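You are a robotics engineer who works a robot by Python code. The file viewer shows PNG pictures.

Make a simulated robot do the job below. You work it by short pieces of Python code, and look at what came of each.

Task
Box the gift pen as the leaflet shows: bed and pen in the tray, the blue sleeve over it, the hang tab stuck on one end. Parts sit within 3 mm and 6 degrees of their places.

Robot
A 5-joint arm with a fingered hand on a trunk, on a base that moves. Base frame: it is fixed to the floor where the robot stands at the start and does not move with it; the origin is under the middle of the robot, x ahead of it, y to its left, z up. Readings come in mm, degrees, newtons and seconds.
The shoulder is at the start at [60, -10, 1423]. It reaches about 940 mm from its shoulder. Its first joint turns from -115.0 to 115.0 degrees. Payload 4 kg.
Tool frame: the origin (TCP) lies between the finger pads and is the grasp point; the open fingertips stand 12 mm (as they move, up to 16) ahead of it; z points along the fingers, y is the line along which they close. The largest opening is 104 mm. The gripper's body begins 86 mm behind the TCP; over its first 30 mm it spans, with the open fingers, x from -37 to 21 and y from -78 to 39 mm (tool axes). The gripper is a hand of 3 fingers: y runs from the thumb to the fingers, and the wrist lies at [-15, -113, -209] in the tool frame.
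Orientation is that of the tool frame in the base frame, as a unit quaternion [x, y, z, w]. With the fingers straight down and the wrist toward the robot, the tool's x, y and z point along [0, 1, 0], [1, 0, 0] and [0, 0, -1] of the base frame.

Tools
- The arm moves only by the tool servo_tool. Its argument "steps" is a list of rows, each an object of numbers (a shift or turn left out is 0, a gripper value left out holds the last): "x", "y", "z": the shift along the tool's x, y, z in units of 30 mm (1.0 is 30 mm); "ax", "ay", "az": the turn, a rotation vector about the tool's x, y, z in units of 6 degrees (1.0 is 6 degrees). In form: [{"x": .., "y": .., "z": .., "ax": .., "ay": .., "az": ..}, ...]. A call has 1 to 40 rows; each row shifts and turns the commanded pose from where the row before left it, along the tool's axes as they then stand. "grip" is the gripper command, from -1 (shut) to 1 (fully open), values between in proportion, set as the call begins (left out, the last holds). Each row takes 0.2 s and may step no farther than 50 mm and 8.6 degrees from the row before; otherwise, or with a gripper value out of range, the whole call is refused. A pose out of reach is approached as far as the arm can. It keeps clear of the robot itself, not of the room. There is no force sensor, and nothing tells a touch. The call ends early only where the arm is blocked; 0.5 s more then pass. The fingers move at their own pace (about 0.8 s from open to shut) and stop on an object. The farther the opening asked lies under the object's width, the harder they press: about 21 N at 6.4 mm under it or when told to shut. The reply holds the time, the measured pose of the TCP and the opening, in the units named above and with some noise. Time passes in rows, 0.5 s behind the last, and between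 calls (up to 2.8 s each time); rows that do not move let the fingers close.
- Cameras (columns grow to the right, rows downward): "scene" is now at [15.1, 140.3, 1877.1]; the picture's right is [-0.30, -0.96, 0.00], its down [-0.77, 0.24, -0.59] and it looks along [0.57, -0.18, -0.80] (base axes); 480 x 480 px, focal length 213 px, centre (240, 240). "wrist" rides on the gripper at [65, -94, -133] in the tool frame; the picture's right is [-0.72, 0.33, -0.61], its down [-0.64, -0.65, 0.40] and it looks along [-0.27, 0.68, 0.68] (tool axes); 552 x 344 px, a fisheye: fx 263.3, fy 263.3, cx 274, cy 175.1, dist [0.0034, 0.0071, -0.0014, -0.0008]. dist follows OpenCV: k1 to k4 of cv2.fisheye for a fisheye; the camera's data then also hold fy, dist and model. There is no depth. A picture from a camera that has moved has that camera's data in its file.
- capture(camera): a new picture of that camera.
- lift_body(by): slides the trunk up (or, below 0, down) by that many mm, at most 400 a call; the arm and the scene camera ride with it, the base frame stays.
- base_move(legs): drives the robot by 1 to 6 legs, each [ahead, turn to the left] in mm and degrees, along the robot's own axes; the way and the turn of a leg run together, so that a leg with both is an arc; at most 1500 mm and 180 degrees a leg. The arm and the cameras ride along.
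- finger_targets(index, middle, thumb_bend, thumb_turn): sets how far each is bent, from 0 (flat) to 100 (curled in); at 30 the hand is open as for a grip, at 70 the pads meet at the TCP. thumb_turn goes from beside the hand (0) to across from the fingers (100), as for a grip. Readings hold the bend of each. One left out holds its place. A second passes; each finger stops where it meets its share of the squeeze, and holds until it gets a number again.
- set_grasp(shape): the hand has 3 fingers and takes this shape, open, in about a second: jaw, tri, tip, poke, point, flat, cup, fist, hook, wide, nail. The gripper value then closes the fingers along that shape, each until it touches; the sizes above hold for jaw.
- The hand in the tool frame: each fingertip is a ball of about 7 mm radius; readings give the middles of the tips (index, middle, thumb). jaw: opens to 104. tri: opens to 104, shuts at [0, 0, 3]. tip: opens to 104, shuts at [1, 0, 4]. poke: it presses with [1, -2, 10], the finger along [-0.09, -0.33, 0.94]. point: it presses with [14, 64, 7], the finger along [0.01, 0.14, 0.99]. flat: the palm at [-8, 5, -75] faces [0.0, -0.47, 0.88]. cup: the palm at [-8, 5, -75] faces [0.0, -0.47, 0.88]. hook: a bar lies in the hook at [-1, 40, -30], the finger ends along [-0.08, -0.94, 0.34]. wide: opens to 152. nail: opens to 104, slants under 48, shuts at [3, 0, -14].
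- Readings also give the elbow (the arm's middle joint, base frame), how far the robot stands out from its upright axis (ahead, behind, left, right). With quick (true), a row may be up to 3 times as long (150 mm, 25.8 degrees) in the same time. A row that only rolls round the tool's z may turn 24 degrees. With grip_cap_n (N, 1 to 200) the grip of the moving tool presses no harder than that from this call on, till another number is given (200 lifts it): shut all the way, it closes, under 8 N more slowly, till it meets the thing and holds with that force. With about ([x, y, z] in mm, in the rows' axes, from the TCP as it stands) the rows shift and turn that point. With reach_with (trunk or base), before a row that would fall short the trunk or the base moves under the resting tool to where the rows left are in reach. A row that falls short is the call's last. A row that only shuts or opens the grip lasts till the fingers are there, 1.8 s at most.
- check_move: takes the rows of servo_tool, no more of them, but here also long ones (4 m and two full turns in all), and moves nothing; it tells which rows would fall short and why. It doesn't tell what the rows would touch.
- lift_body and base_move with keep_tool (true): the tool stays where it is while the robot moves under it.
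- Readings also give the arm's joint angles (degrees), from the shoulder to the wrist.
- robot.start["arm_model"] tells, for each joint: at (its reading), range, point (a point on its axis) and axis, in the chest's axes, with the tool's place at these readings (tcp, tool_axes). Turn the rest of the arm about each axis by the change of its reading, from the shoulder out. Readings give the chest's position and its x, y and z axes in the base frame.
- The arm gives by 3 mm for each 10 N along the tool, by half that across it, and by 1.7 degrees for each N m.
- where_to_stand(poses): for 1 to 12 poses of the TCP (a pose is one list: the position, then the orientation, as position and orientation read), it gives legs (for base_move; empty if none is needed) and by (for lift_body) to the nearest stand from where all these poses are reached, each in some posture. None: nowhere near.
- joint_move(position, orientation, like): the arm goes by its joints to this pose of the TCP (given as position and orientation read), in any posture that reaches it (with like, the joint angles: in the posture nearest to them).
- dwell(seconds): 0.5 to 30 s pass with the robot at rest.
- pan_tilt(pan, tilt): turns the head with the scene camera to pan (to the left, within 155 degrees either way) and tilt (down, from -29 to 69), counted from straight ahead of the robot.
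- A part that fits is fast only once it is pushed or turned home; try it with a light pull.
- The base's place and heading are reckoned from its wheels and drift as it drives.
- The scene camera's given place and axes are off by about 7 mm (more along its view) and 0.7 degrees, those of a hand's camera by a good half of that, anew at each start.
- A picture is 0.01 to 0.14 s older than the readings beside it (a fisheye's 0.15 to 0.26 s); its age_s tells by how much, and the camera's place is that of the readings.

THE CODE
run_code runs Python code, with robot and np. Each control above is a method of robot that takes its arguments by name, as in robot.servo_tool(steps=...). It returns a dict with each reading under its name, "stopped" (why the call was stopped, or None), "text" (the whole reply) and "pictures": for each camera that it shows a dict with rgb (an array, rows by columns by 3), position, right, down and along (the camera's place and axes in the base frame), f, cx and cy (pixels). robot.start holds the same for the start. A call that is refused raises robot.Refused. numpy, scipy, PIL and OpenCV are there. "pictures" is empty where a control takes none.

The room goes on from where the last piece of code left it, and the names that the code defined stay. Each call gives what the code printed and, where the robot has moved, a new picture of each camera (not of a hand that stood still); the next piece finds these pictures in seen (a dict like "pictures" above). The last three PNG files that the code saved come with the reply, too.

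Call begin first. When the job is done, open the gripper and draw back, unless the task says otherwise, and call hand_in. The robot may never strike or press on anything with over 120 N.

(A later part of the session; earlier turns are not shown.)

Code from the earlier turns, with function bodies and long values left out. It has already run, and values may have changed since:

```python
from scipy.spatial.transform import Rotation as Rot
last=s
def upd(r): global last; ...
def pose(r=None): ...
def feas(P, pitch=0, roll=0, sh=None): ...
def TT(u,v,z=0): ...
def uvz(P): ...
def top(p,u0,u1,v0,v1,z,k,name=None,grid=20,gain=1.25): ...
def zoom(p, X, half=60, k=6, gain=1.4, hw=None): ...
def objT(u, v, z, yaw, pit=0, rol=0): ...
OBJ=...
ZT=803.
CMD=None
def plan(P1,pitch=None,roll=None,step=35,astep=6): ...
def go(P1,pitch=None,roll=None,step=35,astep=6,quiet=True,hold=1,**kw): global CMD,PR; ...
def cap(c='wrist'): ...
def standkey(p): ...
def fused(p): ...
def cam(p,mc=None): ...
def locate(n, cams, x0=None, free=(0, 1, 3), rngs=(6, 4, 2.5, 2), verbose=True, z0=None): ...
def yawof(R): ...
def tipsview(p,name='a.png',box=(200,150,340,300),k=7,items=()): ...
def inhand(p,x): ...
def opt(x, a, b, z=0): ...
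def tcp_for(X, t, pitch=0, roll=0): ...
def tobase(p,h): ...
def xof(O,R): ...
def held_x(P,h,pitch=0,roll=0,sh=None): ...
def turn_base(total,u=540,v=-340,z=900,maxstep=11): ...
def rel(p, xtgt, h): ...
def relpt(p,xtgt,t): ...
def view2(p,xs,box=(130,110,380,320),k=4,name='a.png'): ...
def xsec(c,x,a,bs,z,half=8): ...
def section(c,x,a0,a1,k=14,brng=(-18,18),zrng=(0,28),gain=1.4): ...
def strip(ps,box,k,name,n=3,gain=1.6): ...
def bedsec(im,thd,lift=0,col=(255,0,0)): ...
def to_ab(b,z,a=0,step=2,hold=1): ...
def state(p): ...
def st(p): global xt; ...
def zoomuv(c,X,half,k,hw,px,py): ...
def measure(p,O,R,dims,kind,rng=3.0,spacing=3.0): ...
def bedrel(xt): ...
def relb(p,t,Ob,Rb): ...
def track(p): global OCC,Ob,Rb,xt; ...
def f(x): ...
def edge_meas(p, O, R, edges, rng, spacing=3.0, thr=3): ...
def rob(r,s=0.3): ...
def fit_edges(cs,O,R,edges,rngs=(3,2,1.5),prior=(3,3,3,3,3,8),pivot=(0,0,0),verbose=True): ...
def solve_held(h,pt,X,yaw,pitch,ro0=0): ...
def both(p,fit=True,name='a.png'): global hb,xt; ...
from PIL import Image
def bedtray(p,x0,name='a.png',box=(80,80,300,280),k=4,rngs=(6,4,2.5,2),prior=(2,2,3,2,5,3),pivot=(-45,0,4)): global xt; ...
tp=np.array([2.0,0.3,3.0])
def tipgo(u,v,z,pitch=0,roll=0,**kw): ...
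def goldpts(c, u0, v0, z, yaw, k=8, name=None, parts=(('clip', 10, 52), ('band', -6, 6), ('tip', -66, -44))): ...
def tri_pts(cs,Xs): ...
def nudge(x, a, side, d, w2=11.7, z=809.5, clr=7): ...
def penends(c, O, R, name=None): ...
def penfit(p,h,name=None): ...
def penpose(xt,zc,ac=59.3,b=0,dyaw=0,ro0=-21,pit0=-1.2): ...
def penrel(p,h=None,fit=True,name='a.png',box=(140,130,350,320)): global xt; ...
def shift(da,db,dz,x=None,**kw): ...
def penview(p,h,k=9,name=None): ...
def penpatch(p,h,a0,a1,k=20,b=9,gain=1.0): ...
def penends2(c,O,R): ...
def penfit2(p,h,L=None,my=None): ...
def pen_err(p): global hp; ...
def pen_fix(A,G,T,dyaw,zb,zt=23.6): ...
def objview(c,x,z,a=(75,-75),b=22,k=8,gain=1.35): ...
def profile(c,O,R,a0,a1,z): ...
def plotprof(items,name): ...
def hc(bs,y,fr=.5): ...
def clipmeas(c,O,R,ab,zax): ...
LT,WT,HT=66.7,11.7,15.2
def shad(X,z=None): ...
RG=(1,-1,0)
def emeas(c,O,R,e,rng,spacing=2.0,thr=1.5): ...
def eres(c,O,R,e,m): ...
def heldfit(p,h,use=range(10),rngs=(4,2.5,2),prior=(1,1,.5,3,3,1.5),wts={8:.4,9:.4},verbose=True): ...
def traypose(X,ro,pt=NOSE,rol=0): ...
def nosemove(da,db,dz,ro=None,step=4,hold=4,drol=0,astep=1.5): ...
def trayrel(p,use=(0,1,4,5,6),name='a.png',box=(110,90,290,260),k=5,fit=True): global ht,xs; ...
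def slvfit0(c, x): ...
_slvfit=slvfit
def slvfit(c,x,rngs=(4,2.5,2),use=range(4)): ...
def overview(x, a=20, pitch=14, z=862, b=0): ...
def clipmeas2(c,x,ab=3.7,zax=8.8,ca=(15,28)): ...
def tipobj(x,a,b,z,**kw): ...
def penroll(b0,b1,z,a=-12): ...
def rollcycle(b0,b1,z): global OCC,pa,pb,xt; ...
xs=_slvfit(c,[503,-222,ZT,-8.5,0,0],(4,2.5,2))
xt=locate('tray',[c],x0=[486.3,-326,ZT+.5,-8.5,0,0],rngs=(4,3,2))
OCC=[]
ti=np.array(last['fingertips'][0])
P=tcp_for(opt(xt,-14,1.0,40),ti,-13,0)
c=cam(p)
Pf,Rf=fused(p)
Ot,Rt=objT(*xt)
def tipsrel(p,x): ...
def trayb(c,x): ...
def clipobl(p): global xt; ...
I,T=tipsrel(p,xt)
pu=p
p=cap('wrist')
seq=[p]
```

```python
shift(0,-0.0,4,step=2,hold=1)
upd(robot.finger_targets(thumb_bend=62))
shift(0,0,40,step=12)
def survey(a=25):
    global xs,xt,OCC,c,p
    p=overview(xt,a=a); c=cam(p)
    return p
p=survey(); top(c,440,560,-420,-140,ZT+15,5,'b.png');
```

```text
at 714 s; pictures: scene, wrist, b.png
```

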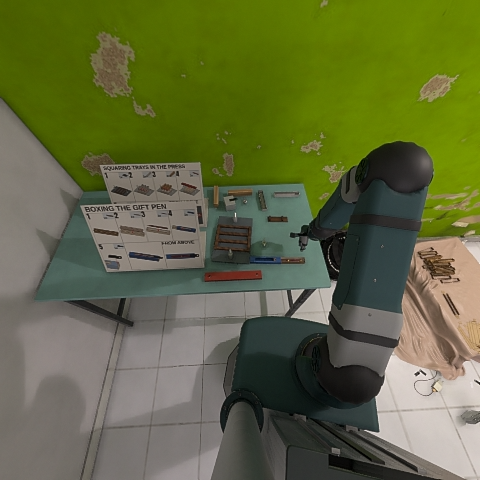

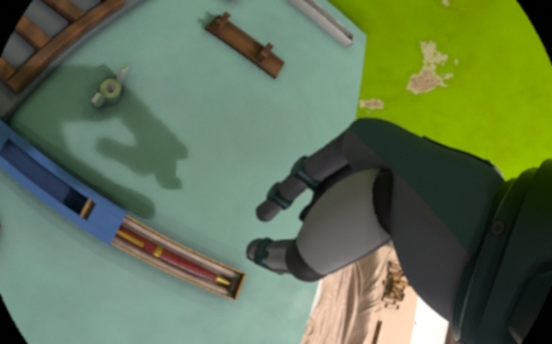

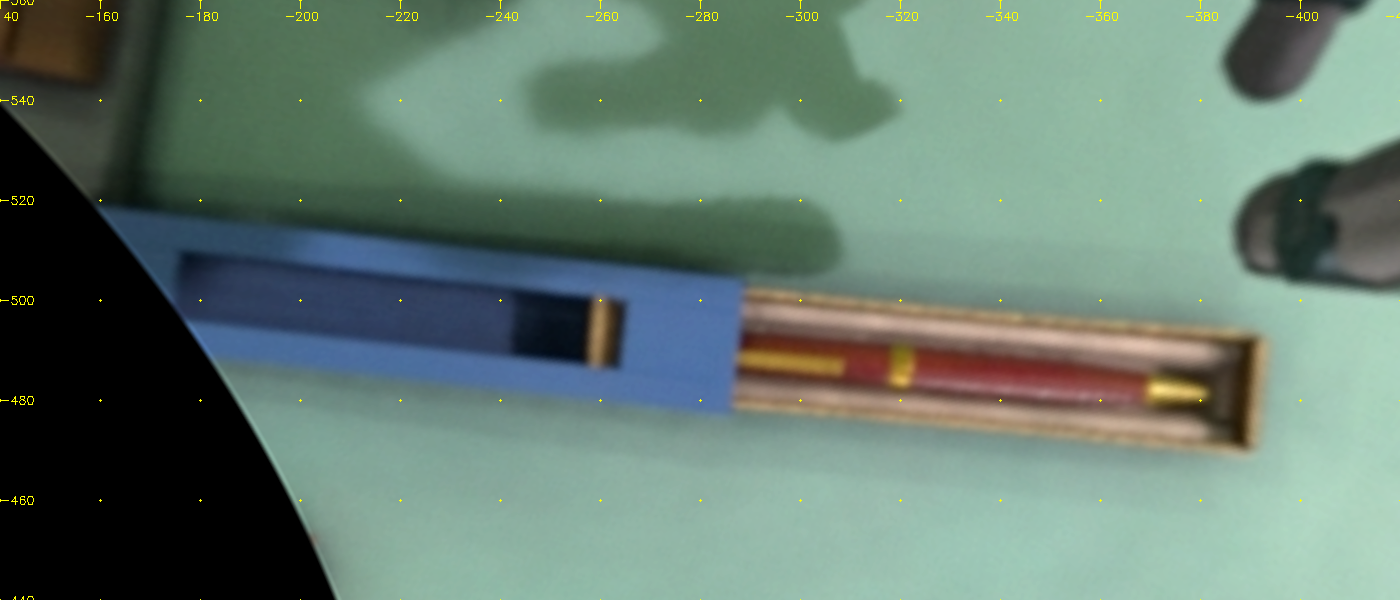

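```python
xs=_slvfit(c,[498.5,-221,ZT,-6.3,0,0],(4,2.5,2)); print(xs)
OCC=[(*objT(*xs),OBJ['slv']['d'])]; xt=locate('tray',[c],x0=[487.3,-326,ZT+.5,-5,0,0],rngs=(4,3,2)); OCC=[]
Image.fromarray(objview(c,xt,10,a=(100,-75),k=8)).save('a.png'); plotprof([clipmeas2(c,xt)],'b.png')
```

```text
[ 498.16 -221.04  799.84   -6.3     0.      0.  ]
tray [ 486.95 -325.96  800.34   -5.24    0.      0.  ] n 94 mad 0.24
cam in obj [ 29.44  -3.19 211.16]
clip [-1.6  5.2] band [-0.85  9.9 ] cone [-0.67  7.55] barrel [-0.82  9.55]
at 714 s; pictures: a.png, b.png
```

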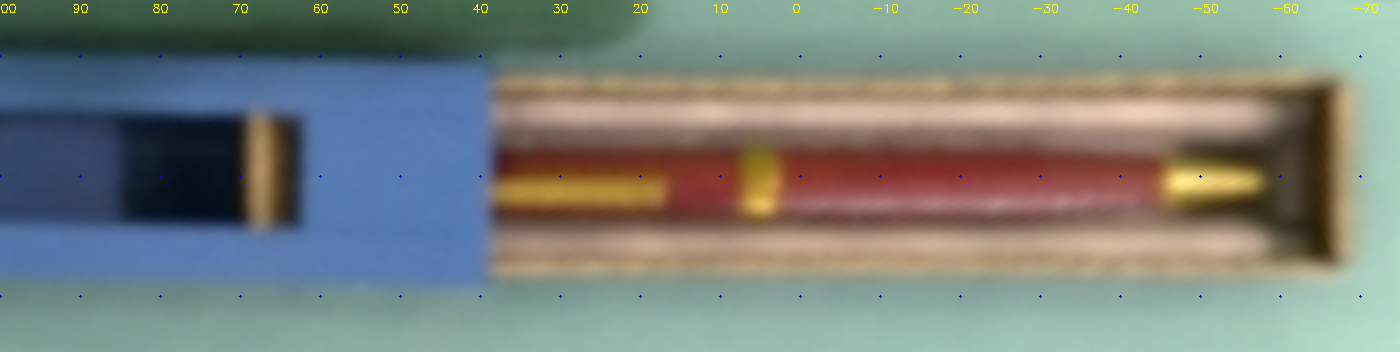

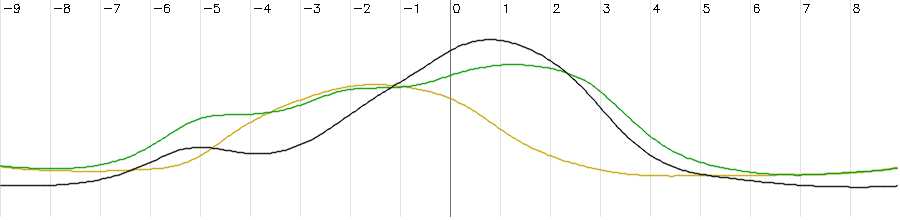

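```python
upd(robot.set_grasp(shape='poke')); upd(robot.dwell(seconds=0.5))
def penroll2(b0,b1,z,a=-12):
    tipobj(xt,a,b0,45,step=25,hold=1); tipobj(xt,a,b0,24,step=8,hold=4)
    q=cap('wrist'); clipobl(q); I=tipsrel(q,xt)[0]
    shift(0,(b0-I[1])*.7,z-24+(24-I[2])*.6,step=1.2,hold=4); pa=cap('wrist'); clipobl(pa)
    shift(0,b1-b0,0,step=.6,hold=4); pb=cap('wrist'); clipobl(pb)
    shift(0,0,5,step=1.5,hold=3); pc=cap('wrist'); clipobl(pc)
    shift(0,0,25,step=15,hold=0)
    return q,pa,pb,pc
def resurvey():
    global xs,xt,OCC
    survey(); xs=_slvfit(c,xs,(6,4,2.5,2)); print(xs)
    OCC=[(*objT(*xs),OBJ['slv']['d'])]
    try: xt=locate('tray',[c],x0=xt,rngs=(6,4,3,2))
    finally: OCC=[]
    Image.fromarray(objview(c,xt,10,a=(100,-75),k=8)).save('a.png'); return clipmeas2(c,xt)
Q=penroll2(-1.2,3.0,19.9)
_=resurvey()
Image.fromarray(np.hstack([objview(cam(q),xt,13.5,a=(40,0),b=20,k=11,gain=2) for q in Q])).save('b.png')
```

```text
tray [ 486.36 -325.91] clip -1.57 w 3.95 band edge 1.45 tips [[-10.5, -1.1, 22.6], [-7.1, -4.8, 66.9]] [71.0, 93.0, 100.0, 100.0]
tray [ 486.37 -325.91] clip -1.65 w 3.80 band edge 1.50 tips [[-11.5, -0.2, 19.1], [-7.2, -4.0, 63.9]] [71.0, 93.0, 100.0, 100.0]
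tray [ 486.1  -325.89] clip 1.50 w 3.90 band edge 2.30 tips [[-10.3, 5.0, 18.0], [-6.3, -0.4, 62.9]] [70.0, 93.0, 100.0, 100.0]
tray [ 486.64 -325.94] clip 1.28 w 3.85 band edge 2.40 tips [[-11.2, 3.6, 23.3], [-6.4, -1.1, 67.8]] [71.0, 93.0, 100.0, 100.0]
[ 497.83 -221.38  799.84   -6.26    0.      0.  ]
tray [ 487.05 -326.42  800.34   -4.99    0.      0.  ] n 94 mad 0.23
cam in obj [ 31.85  -1.99 211.78]
clip [1.6 3.7] band [ 0.  10.1] cone [-0.07  7.65] barrel [0.45 9.  ]
cam in obj [ 67.56 -89.36 157.32]
cam in obj [ 67.38 -88.62 154.25]
cam in obj [ 68.22 -85.34 153.4 ]
cam in obj [ 67.95 -85.66 158.22]
at 727 s; pictures: scene, wrist, a.png, b.png
```

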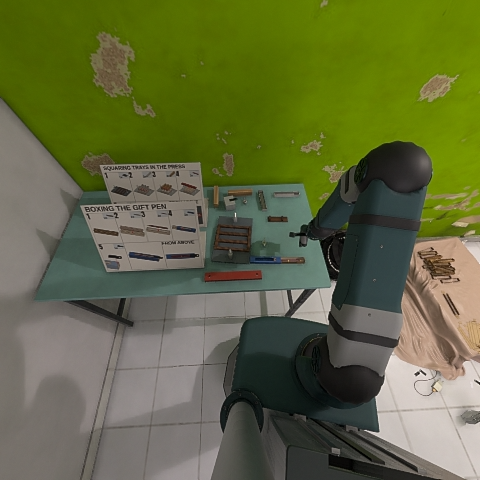

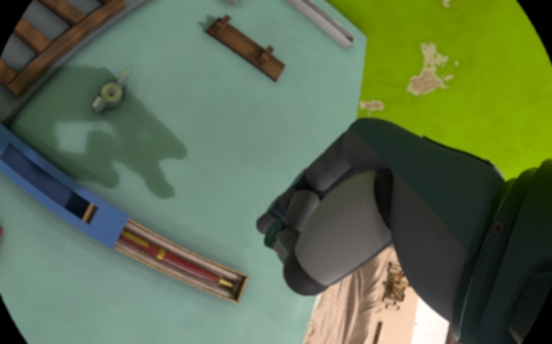

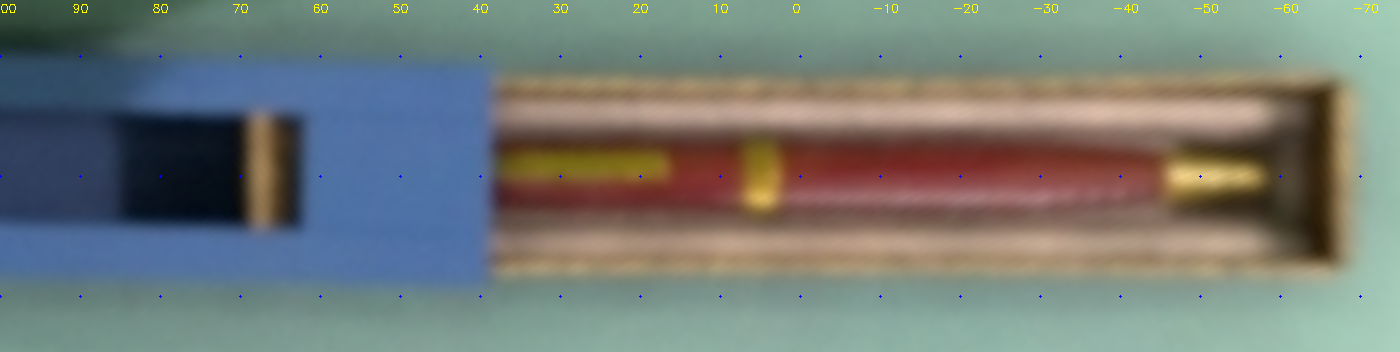

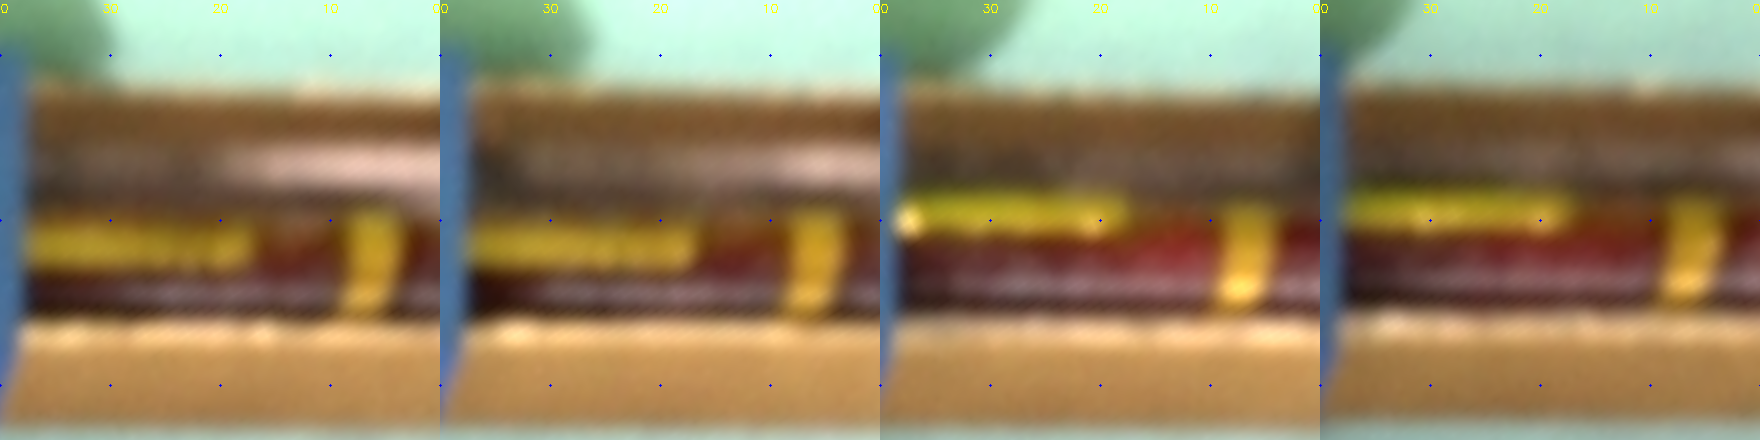

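```python
E0=uvz(opt(xt,-LT-7.5,0,0)); E1=uvz(opt(xs,-LT-7.5,0,0)); print(E0,E1)
Eb=uvz(opt(xt,-LT-7.5-9,0,0))
tipgo(Eb[0],Eb[1],850,roll=10,step=25); tipgo(Eb[0],Eb[1],ZT+11,roll=10,step=10,hold=3)
q0=cap('wrist')
def pushto(f,step=4):
    E=E0+(E1-E0)*f; tipgo(E[0],E[1],ZT+11,roll=10,step=step,hold=3)
    q=cap('wrist'); P,R=fused(q); print(f,uvz(P+R@tp),uvz(pose()[0]-CMD[0]),q['reading']['fingertips'][0]); return q
q1=pushto(0.12,3); q2=pushto(0.48)
Image.fromarray(np.vstack([top(cam(q),450,540,-420,-140,ZT+16,5) for q in (q0,q1,q2)])).save('a.png')
```

```text
[ 480.6  -400.34  800.34] [ 489.74 -295.14  799.84]
0.12 [ 481.42 -386.67  808.66] [-0.91  0.1  -1.52] [1.3, -0.3, 3.0]
0.48 [ 485.18 -348.59  809.02] [-0.08  0.97 -1.92] [1.3, -0.3, 3.0]
at 734 s; pictures: scene, wrist, a.png
```

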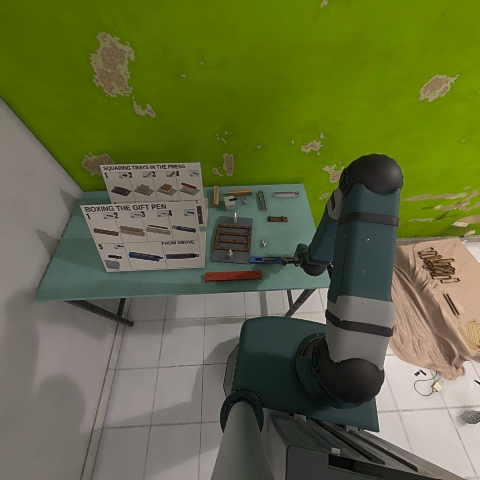

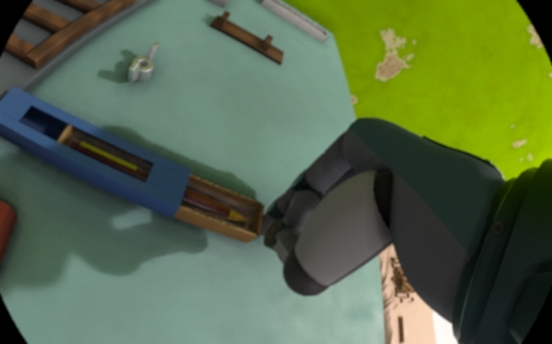

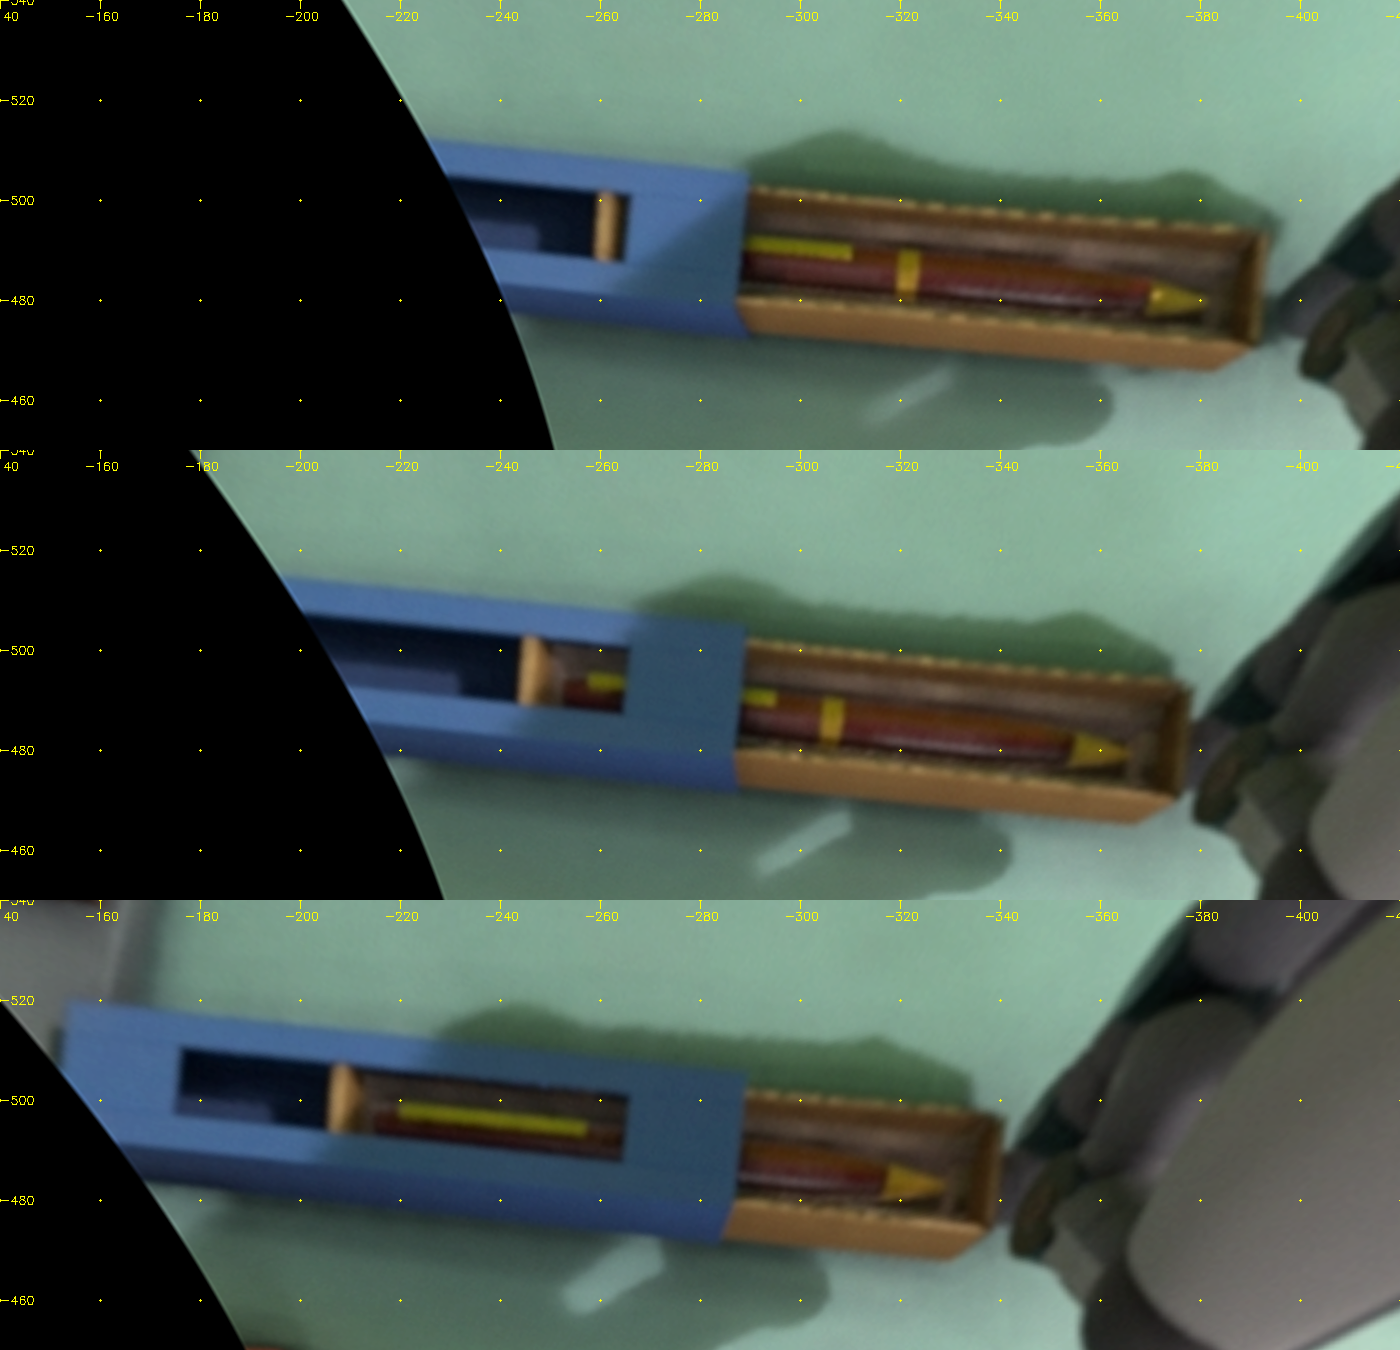

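```python
def pushto(f,step=4,z=12):
    E=E0+(E1-E0)*f; tipgo(E[0],E[1],ZT+z,roll=10,step=step,hold=4)
    q=cap('wrist'); P,R=fused(q); print(f,uvz(P+R@tp),uvz(pose()[0]-CMD[0]),q['reading']['fingertips'][0]); return q
q3=pushto(0.93)
c=cam(q3); xs=_slvfit(c,xs,(3,2),use=(0,1,2)); print(xs)
Image.fromarray(objview(c,xs,17,a=(80,-95),k=8,gain=1.6)).save('a.png')
Image.fromarray(np.clip(np.array(Image.fromarray(q3['rgb']).crop((200,170,310,270)).resize((990,900),Image.BICUBIC))*1.8,0,255).astype(np.uint8)).save('b.png')
```

```text
0.93 [ 489.55 -301.18  809.74] [-0.52  0.33 -2.32] [1.3, -0.3, 3.0]
[ 497.32 -221.09  799.84   -6.23    0.      0.  ]
cam in obj [-12.8  -83.86 152.01]
at 738 s; pictures: scene, wrist, a.png, b.png
```

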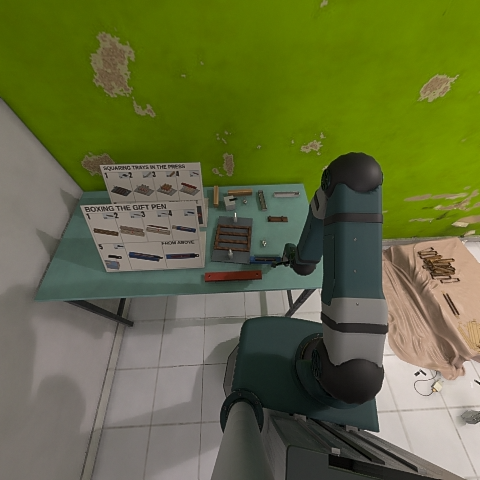

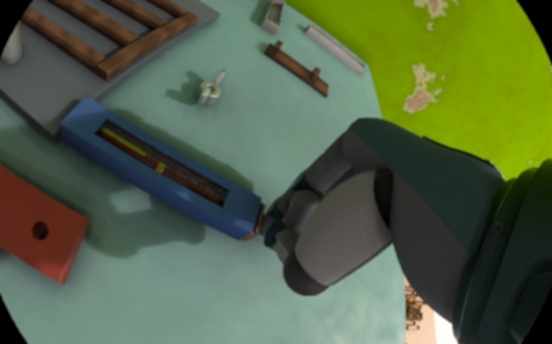

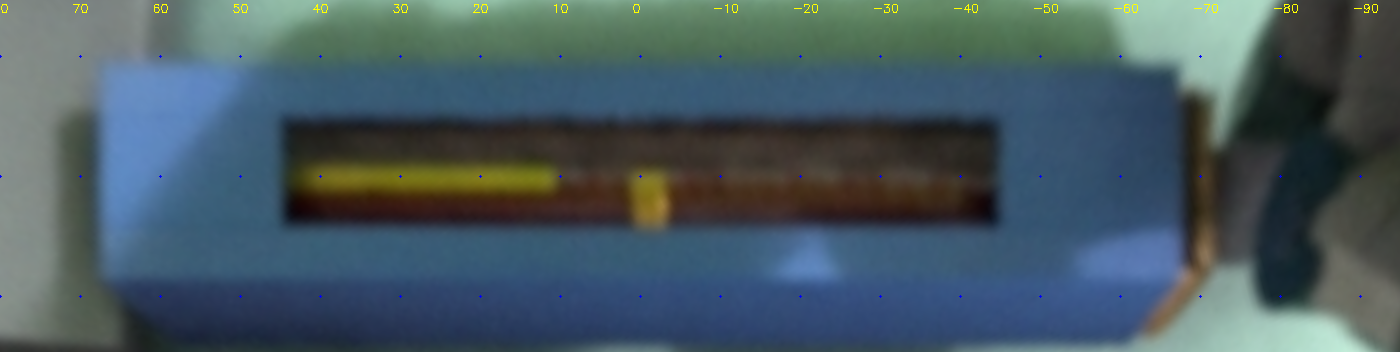

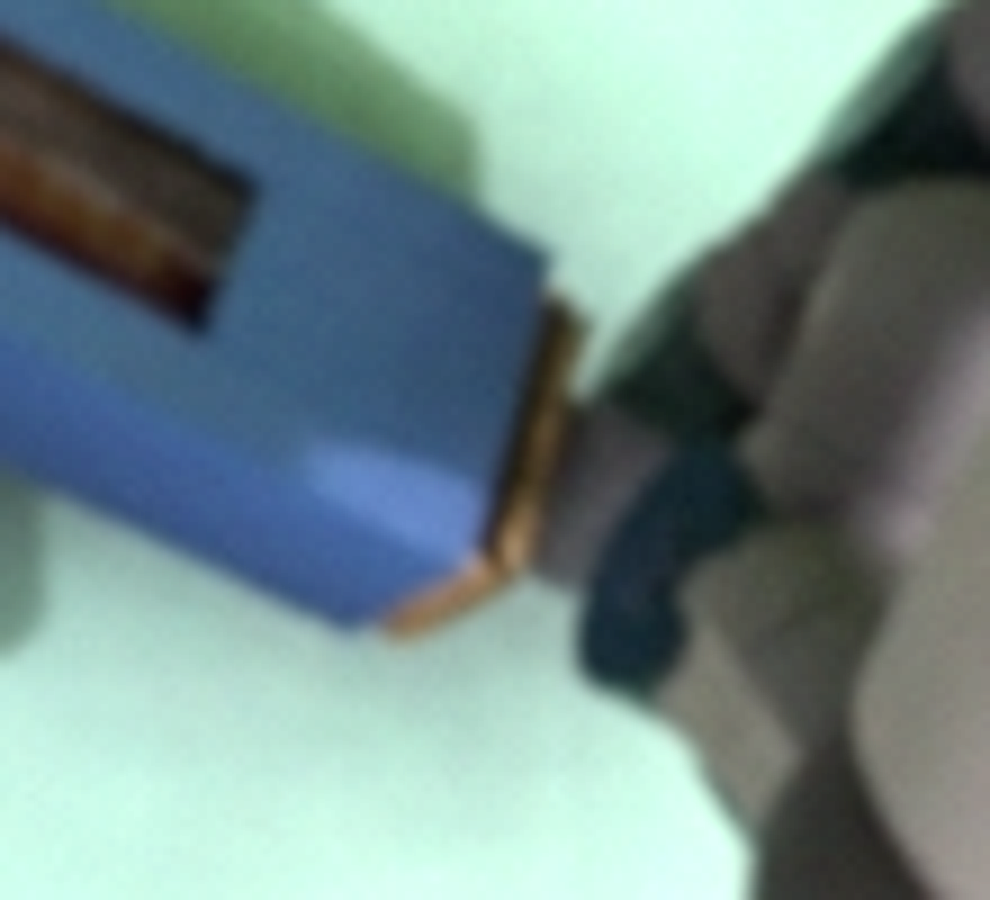

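```python
q4=pushto(0.93+5.0/105.6,step=1)
q5=pushto(0.80,step=5)
go(CMD[0]+[0,0,40],step=15)
p=overview(xs,a=0); c=cam(p); xs=locate('slv',[c],x0=xs,rngs=(3,2,1.5))
ims=[objview(cam(q4),xs,17,a=(80,-95),k=8,gain=1.6),objview(c,xs,17,a=(80,-95),k=8,gain=1.5)]
go(TT(500,-420,850),pitch=5,step=25,hold=4); p2=cap('wrist')
Image.fromarray(np.vstack(ims)).save('a.png')
Image.fromarray(zoom(cam(p2),opt(xs,-67,0,9),half=35,k=14,gain=1.4,hw=25)).save('b.png')
```

```text
0.9773484848484849 [ 489.62 -295.86  810.26] [-0.92  0.87 -2.02] [1.3, -0.3, 3.0]
0.8 [ 488.45 -315.08  810.5 ] [ 0.1   1.87 -1.12] [1.3, -0.3, 3.0]
slv [ 496.73 -220.77  799.84   -6.73    0.      0.  ] n 130 mad 0.42
cam in obj [ -9.65 -84.4  152.64]
cam in obj [  4.77  -2.19 212.7 ]
at 746 s; pictures: scene, wrist, a.png, b.png
```

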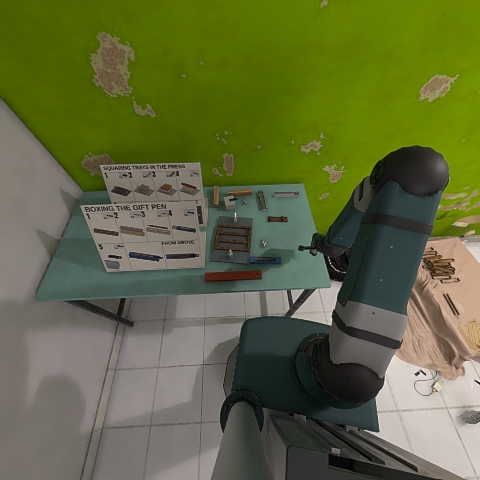

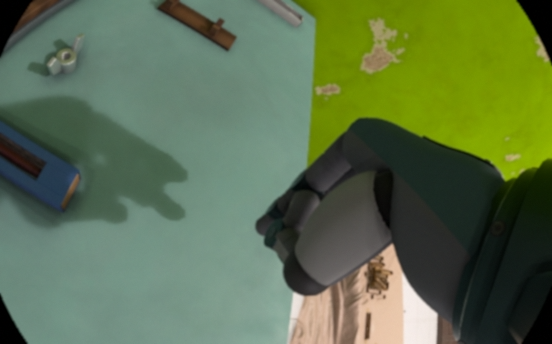

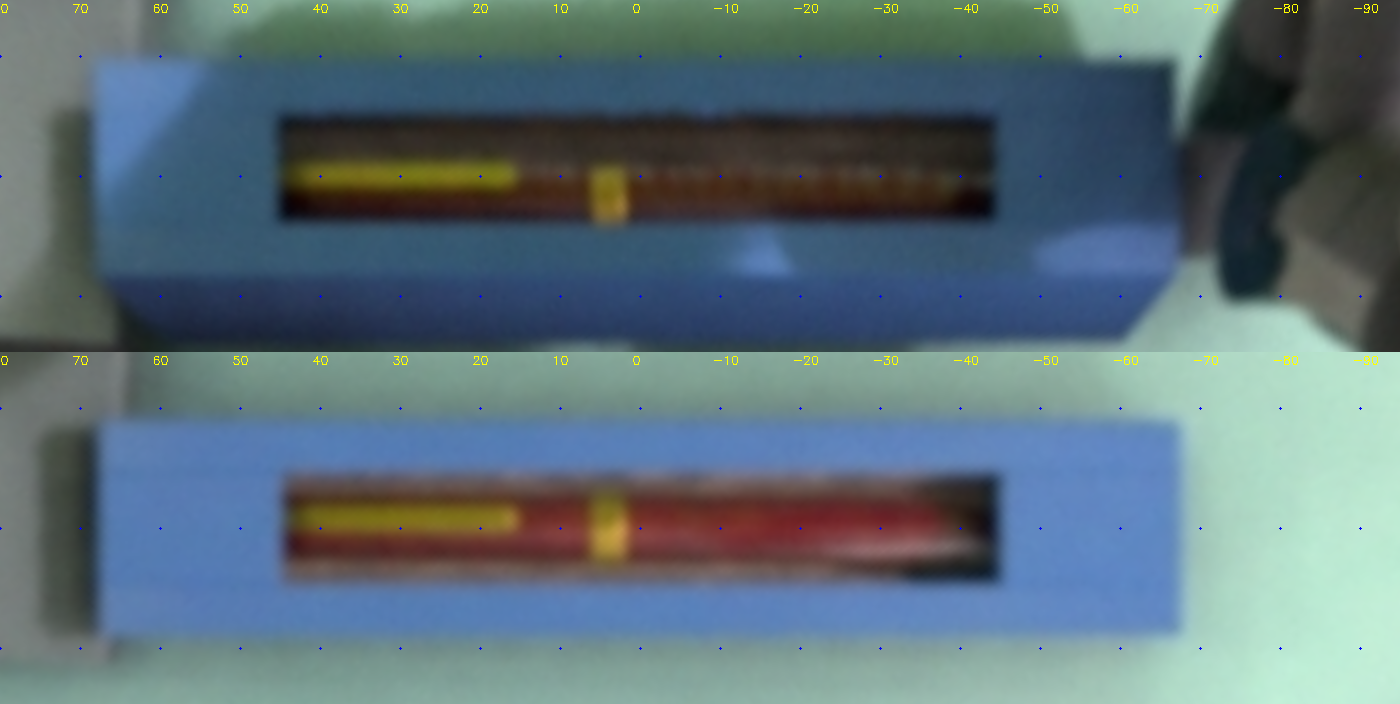

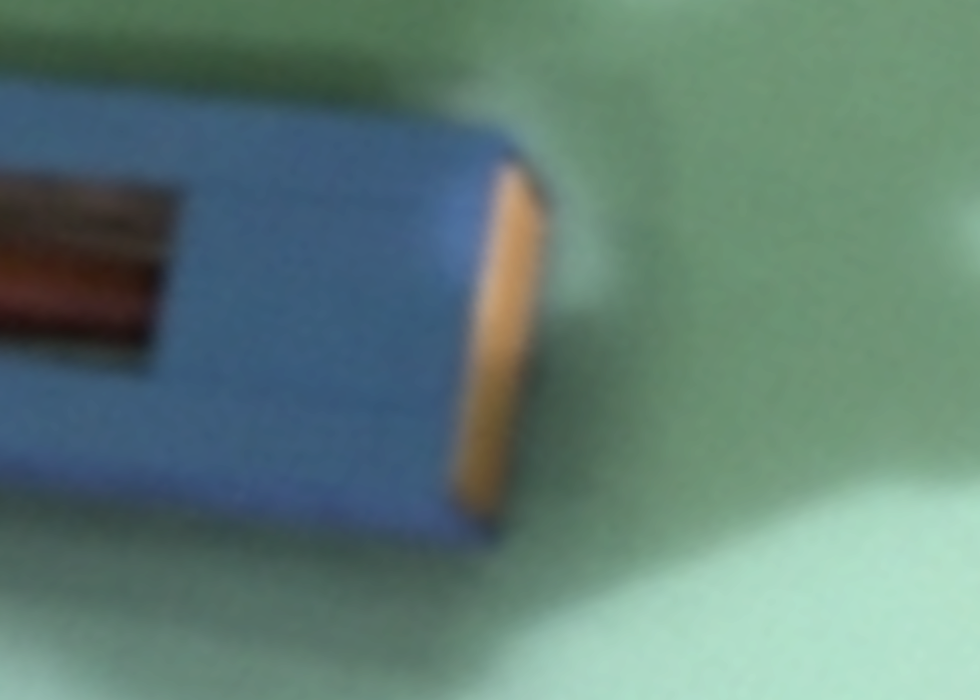

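```python
go(TT(560,-330,905),pitch=0,step=30)
TV=[]
for (u,v,z,pi,ro) in [(740,-200,905,0,0),(800,-175,905,12,0),(800,-230,895,12,0)]:
    P=TT(u,v,z); t=robot.check_move(steps=plan(P,pi,ro)[:40])['text']
    if 'every row is in reach' not in t: print('skip',t[:150]); continue
    go(P,pitch=pi,roll=ro,step=30,hold=4); p=cap('wrist'); TV.append(p); print(uvz(cam(p)['position']))
Image.fromarray(np.vstack([top(cam(q),780,890,-190,-20,ZT+45,5) for q in TV])).save('a.png')
Image.fromarray(TV[1]['rgb']).resize((1104,688),Image.LANCZOS).save('b.png')
```

```text
[ 637.55 -138.01 1038.19]
[ 727.06 -113.64 1053.55]
[ 731.25 -162.45 1042.74]
at 753 s; pictures: scene, wrist, a.png, b.png
```

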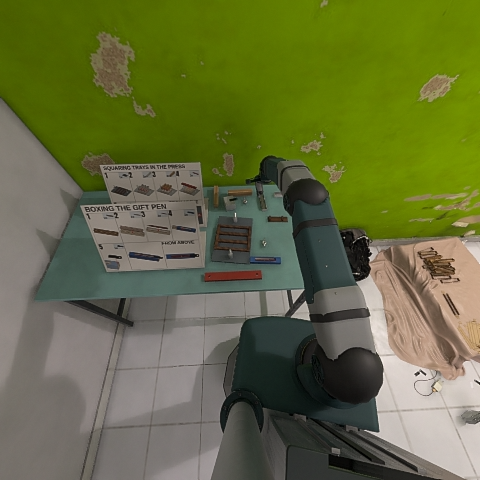

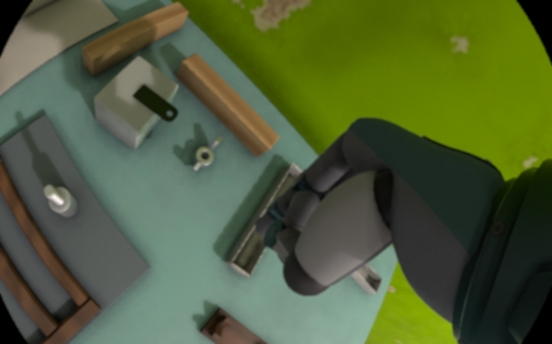

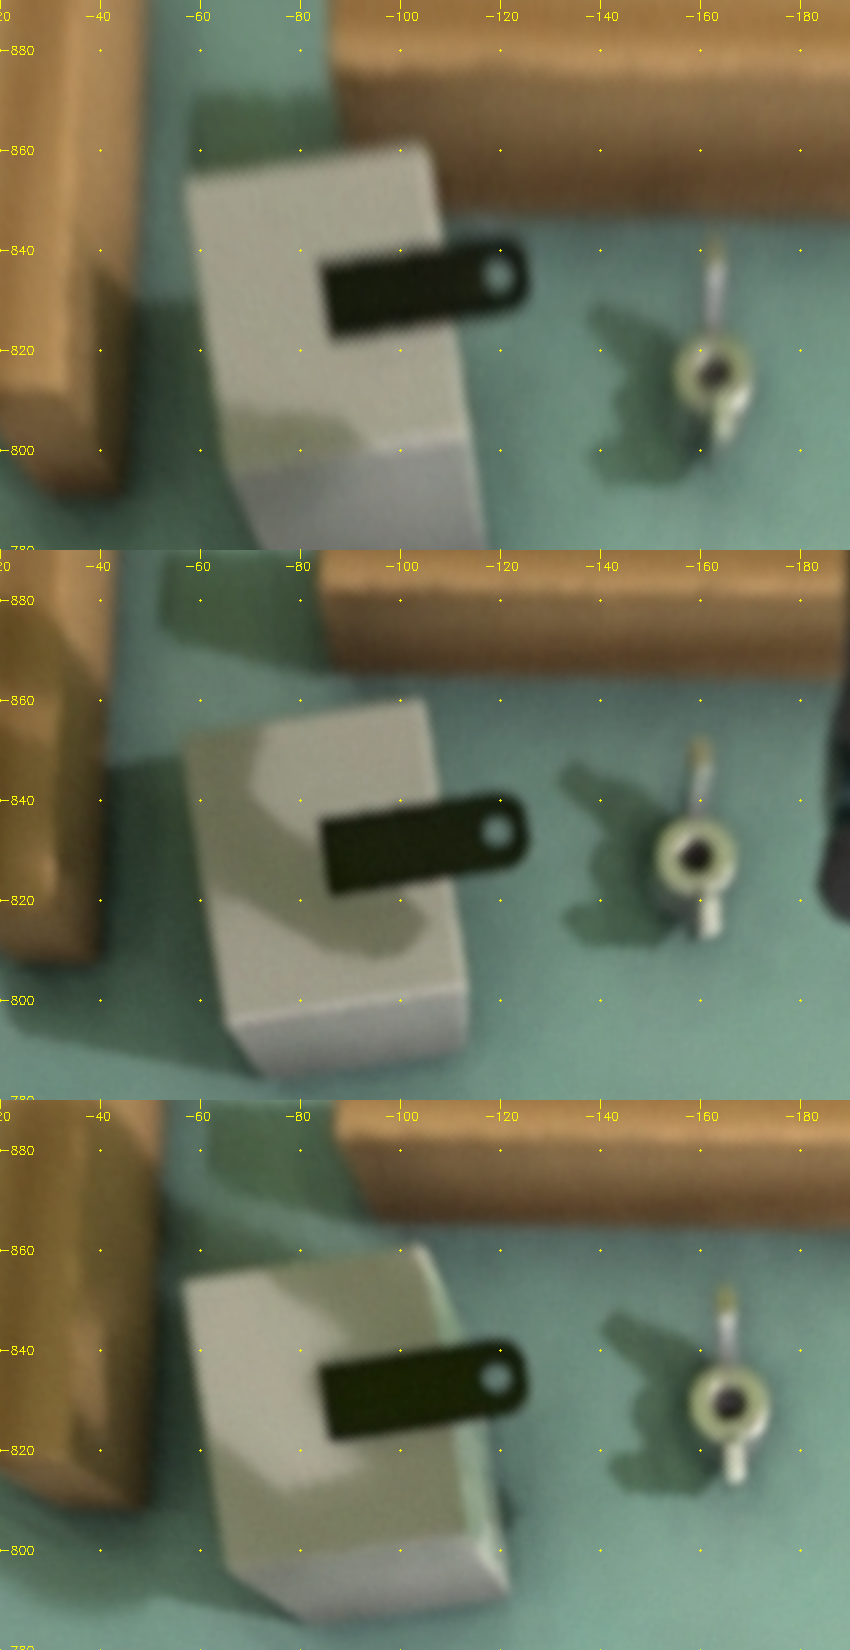

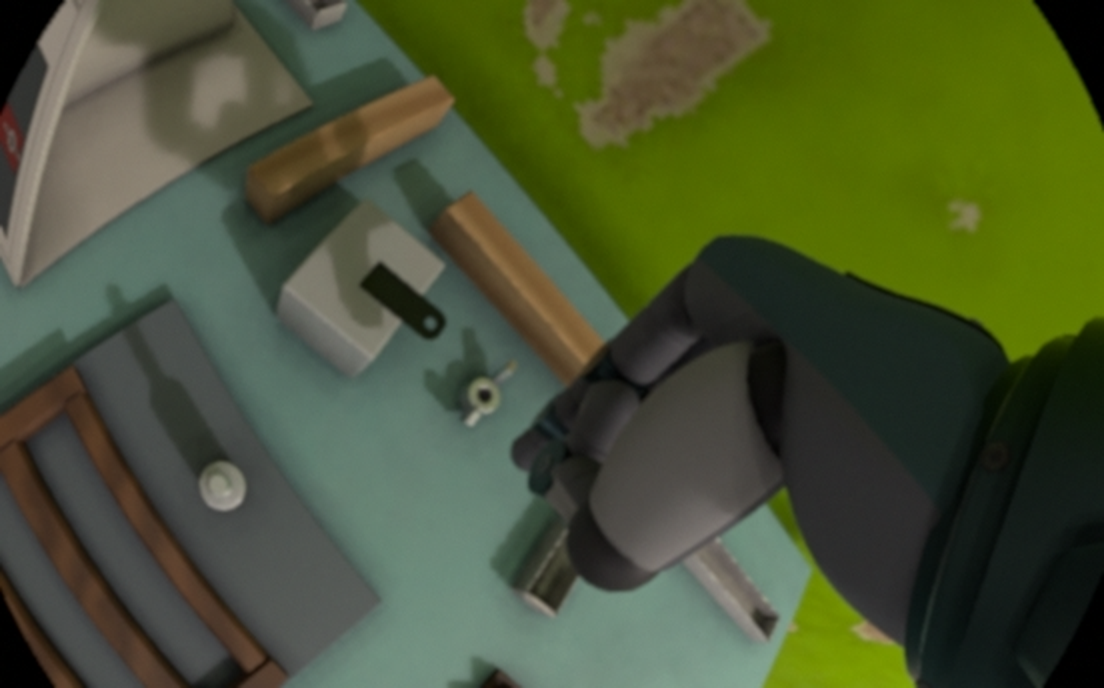

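```python
go(TT(640,-380,880),pitch=0,step=30)
ims=[]
for shp,gs in (('nail',(-0.5,-0.72)),('tip',(-0.72,))):
    upd(robot.set_grasp(shape=shp))
    for g in gs:
        upd(robot.servo_tool(steps=[{}]*7,grip=g,grip_cap_n=20)); q=cap('wrist'); print(shp,g,last['fingertips'],last['bend'],last['finger_gap'])
        ims.append(tipsview(q,None,(225,165,335,285),6))
Image.fromarray(np.hstack(ims)).save('a.png')
for P in (TT(500,-260,822),TT(560,-330,822)):
    for ro,pi in ((172,74),(-172,74)):
        R=feas(P,pi,ro); print(ro,pi,R[:,2],yawof(R),robot.where_to_stand(poses=[list(map(float,P))+list(map(float,Rot.from_matrix(R).as_quat()))]))
print(robot.start['arm_model'])
```

```text
nail -0.5 [[1.2, 20.5, -14.3], [-9.3, -3.6, -46.8], [2.2, -21.3, -15.0]] [71.0, 93.0, 50.0, 100.0] 27.5
nail -0.72 [[3.1, 15.0, -14.0], [-9.3, -3.6, -46.8], [2.9, -13.9, -14.7]] [73.0, 93.0, 50.0, 100.0] 14.9
tip -0.72 [[1.3, 14.4, 4.3], [-9.3, -3.6, -46.8], [-0.1, -16.4, 2.9]] [64.0, 93.0, 65.0, 100.0] 14.2
172 74 [-0.05  0.07 -1.  ] -170.75825072981405 {'stopped': None, 'text': 'legs: []\nby: 0.0', 'legs': [], 'by': 0.0, 'pictures': {}}
-172 74 [ 0.04 -0.07 -1.  ] 177.7855699615238 {'stopped': None, 'text': 'legs: []\nby: 0.0', 'legs': [], 'by': 0.0, 'pictures': {}}
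172 74 [-0.04  0.07 -1.  ] -179.50820041320557 {'stopped': None, 'text': 'legs: [[75.0, 0.0], [0.0, 15.0]]\nby: 0.0', 'legs': [[75.0, 0.0], [0.0, 15.0]], 'by': 0.0, 'pictures': {}}
-172 74 [ 0.03 -0.08 -1.  ] 168.8563666368424 {'stopped': None, 'text': 'legs: [[75.0, 0.0], [0.0, 15.0]]\nby: 0.0', 'legs': [[75.0, 0.0], [0.0, 15.0]], 'by': 0.0, 'pictures': {}}
{'at': [-3.78, 148.37, 0.0, 52.6, 0.0, -115.07, 5.64], 'range': [[-112.0, 112.0], [-18.0, 155.0], [0.0, 0.0], [2.0, 147.0], [0.0, 0.0], [-115.0, 115.0], [-172.0, 172.0]], 'point': [[60.0, -0.1, -99.9], [60.0, -0.1, 0.1], [113.3, 3.4, -86.6], [205.8, 9.5, -308.5], [200.1, 9.2, -427.8], [114.0, 3.5, -653.0], [183.7, 8.1, -648.0]], 'axis': [[0.0, 0.0001, -1.0], [-0.066, 0.9978, 0.0001], [0.0, 0.0, 0.0], [-0.066, 0.9978, 0.0001], [0.0, 0.0, 0.0], [-0.066, 0.9978, 0.0001], [0.9953, 0.0658, 0.0716]], 'slides': [False, False, False, False, False, False, False], 'tcp': [349.5, 37.6, -669.7], 'tool_axes': [[-0.0726, 0.9925, 0.0981], [0.5474, -0.0425, 0.8358], [0.8337, 0.1144, -0.5402]]}
at 766 s; pictures: scene, wrist, a.png
```

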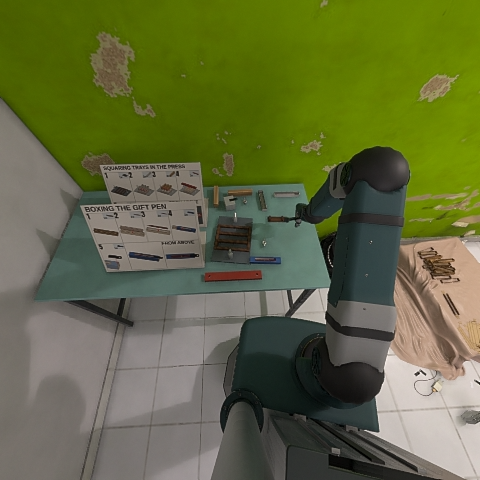

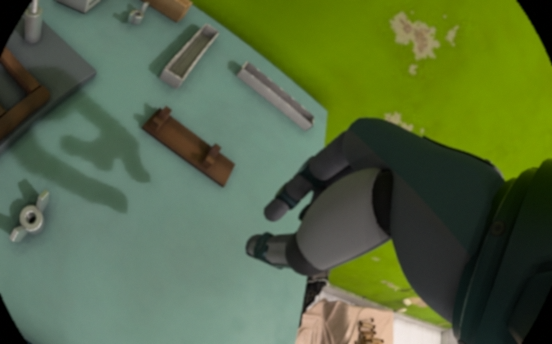

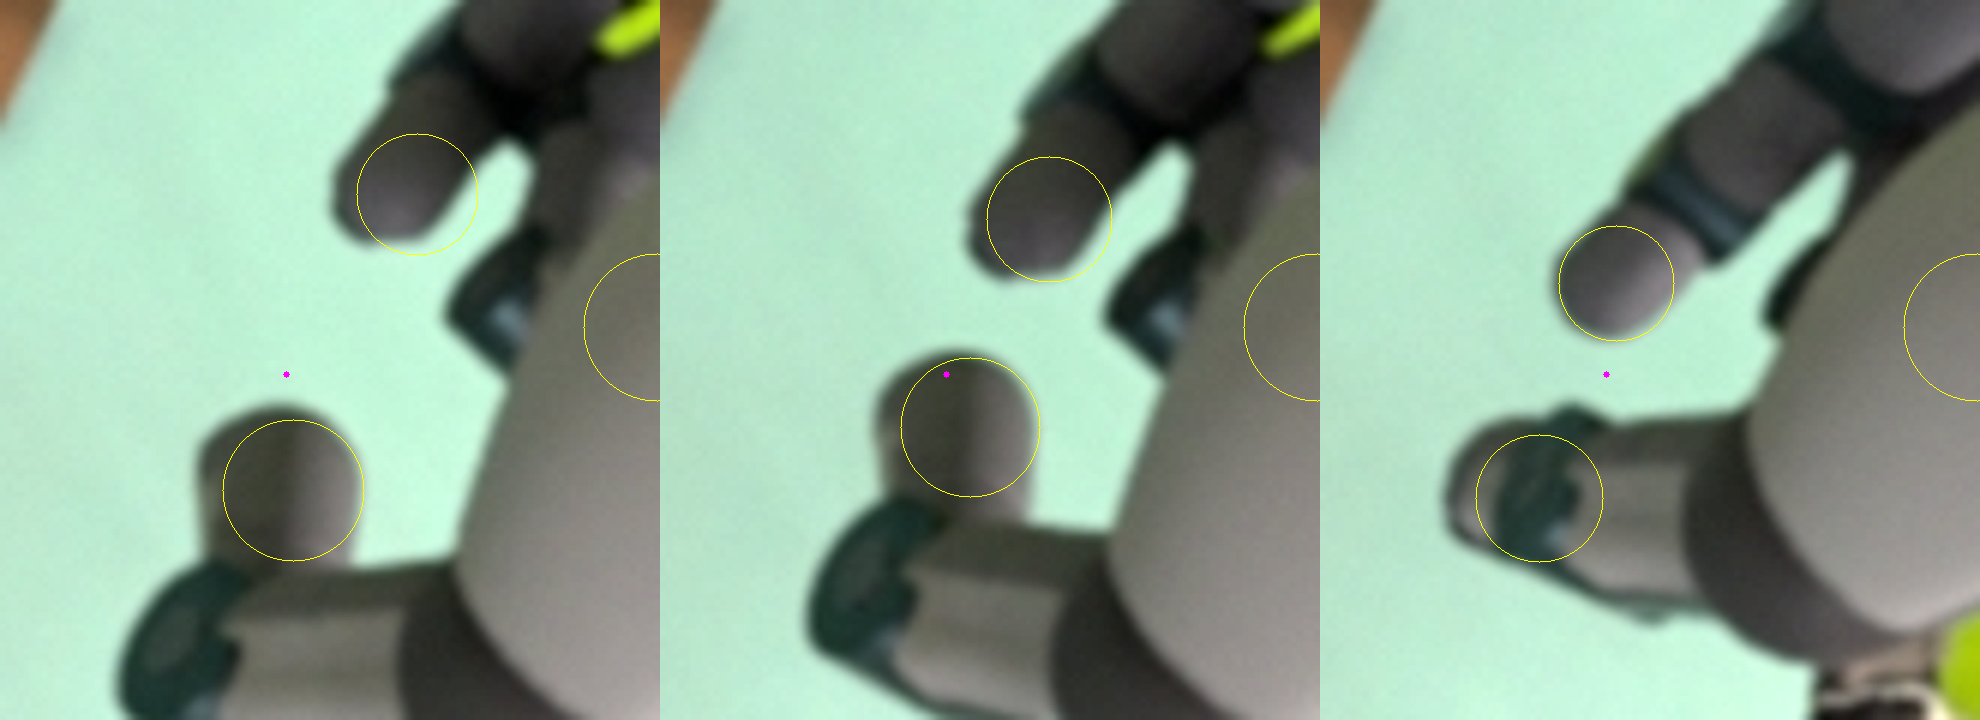

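```python
upd(robot.set_grasp(shape='jaw'))
G=uvz(opt(xs,-25,1.0,0))
go(TT(G[0],G[1],862),pitch=-2,roll=0,step=30,grip=-0.05,grip_cap_n=20,hold=2)
go(TT(G[0],G[1],835),step=12,hold=3)
p=cap('wrist'); c=cam(p); xs=_slvfit(c,xs,(3,2),use=(0,1)); print(xs,uvz(fused(p)[0]))
go(TT(G[0],G[1],816.5),step=7,hold=3)
upd(robot.servo_tool(steps=[{}]*7,grip=-1,grip_cap_n=5))
print(last['fingertips'],last['finger_gap'])
shift(-12,0,0.5,x=xs,step=3,hold=0)
go(TT(462,-352,817),step=7,hold=3)
upd(robot.servo_tool(steps=[{}]*3,grip=-0.1,grip_cap_n=12))
go(CMD[0]+[0,0,45],step=12)
upd(robot.set_grasp(shape='poke'))
go(TT(520,-400,875),pitch=12,step=25,hold=4)
p=cap('wrist'); c=cam(p)
top(c,370,620,-480,-200,ZT+18,4,'a.png');
```

```text
[ 496.64 -220.86  799.84   -6.79    0.      0.  ] [ 494.47 -243.83  833.96]
[[7.1, 16.3, 3.7], [-11.5, 15.9, 3.9], [-0.1, -21.1, 2.3]] 22.4
at 785 s; pictures: scene, wrist, a.png
```

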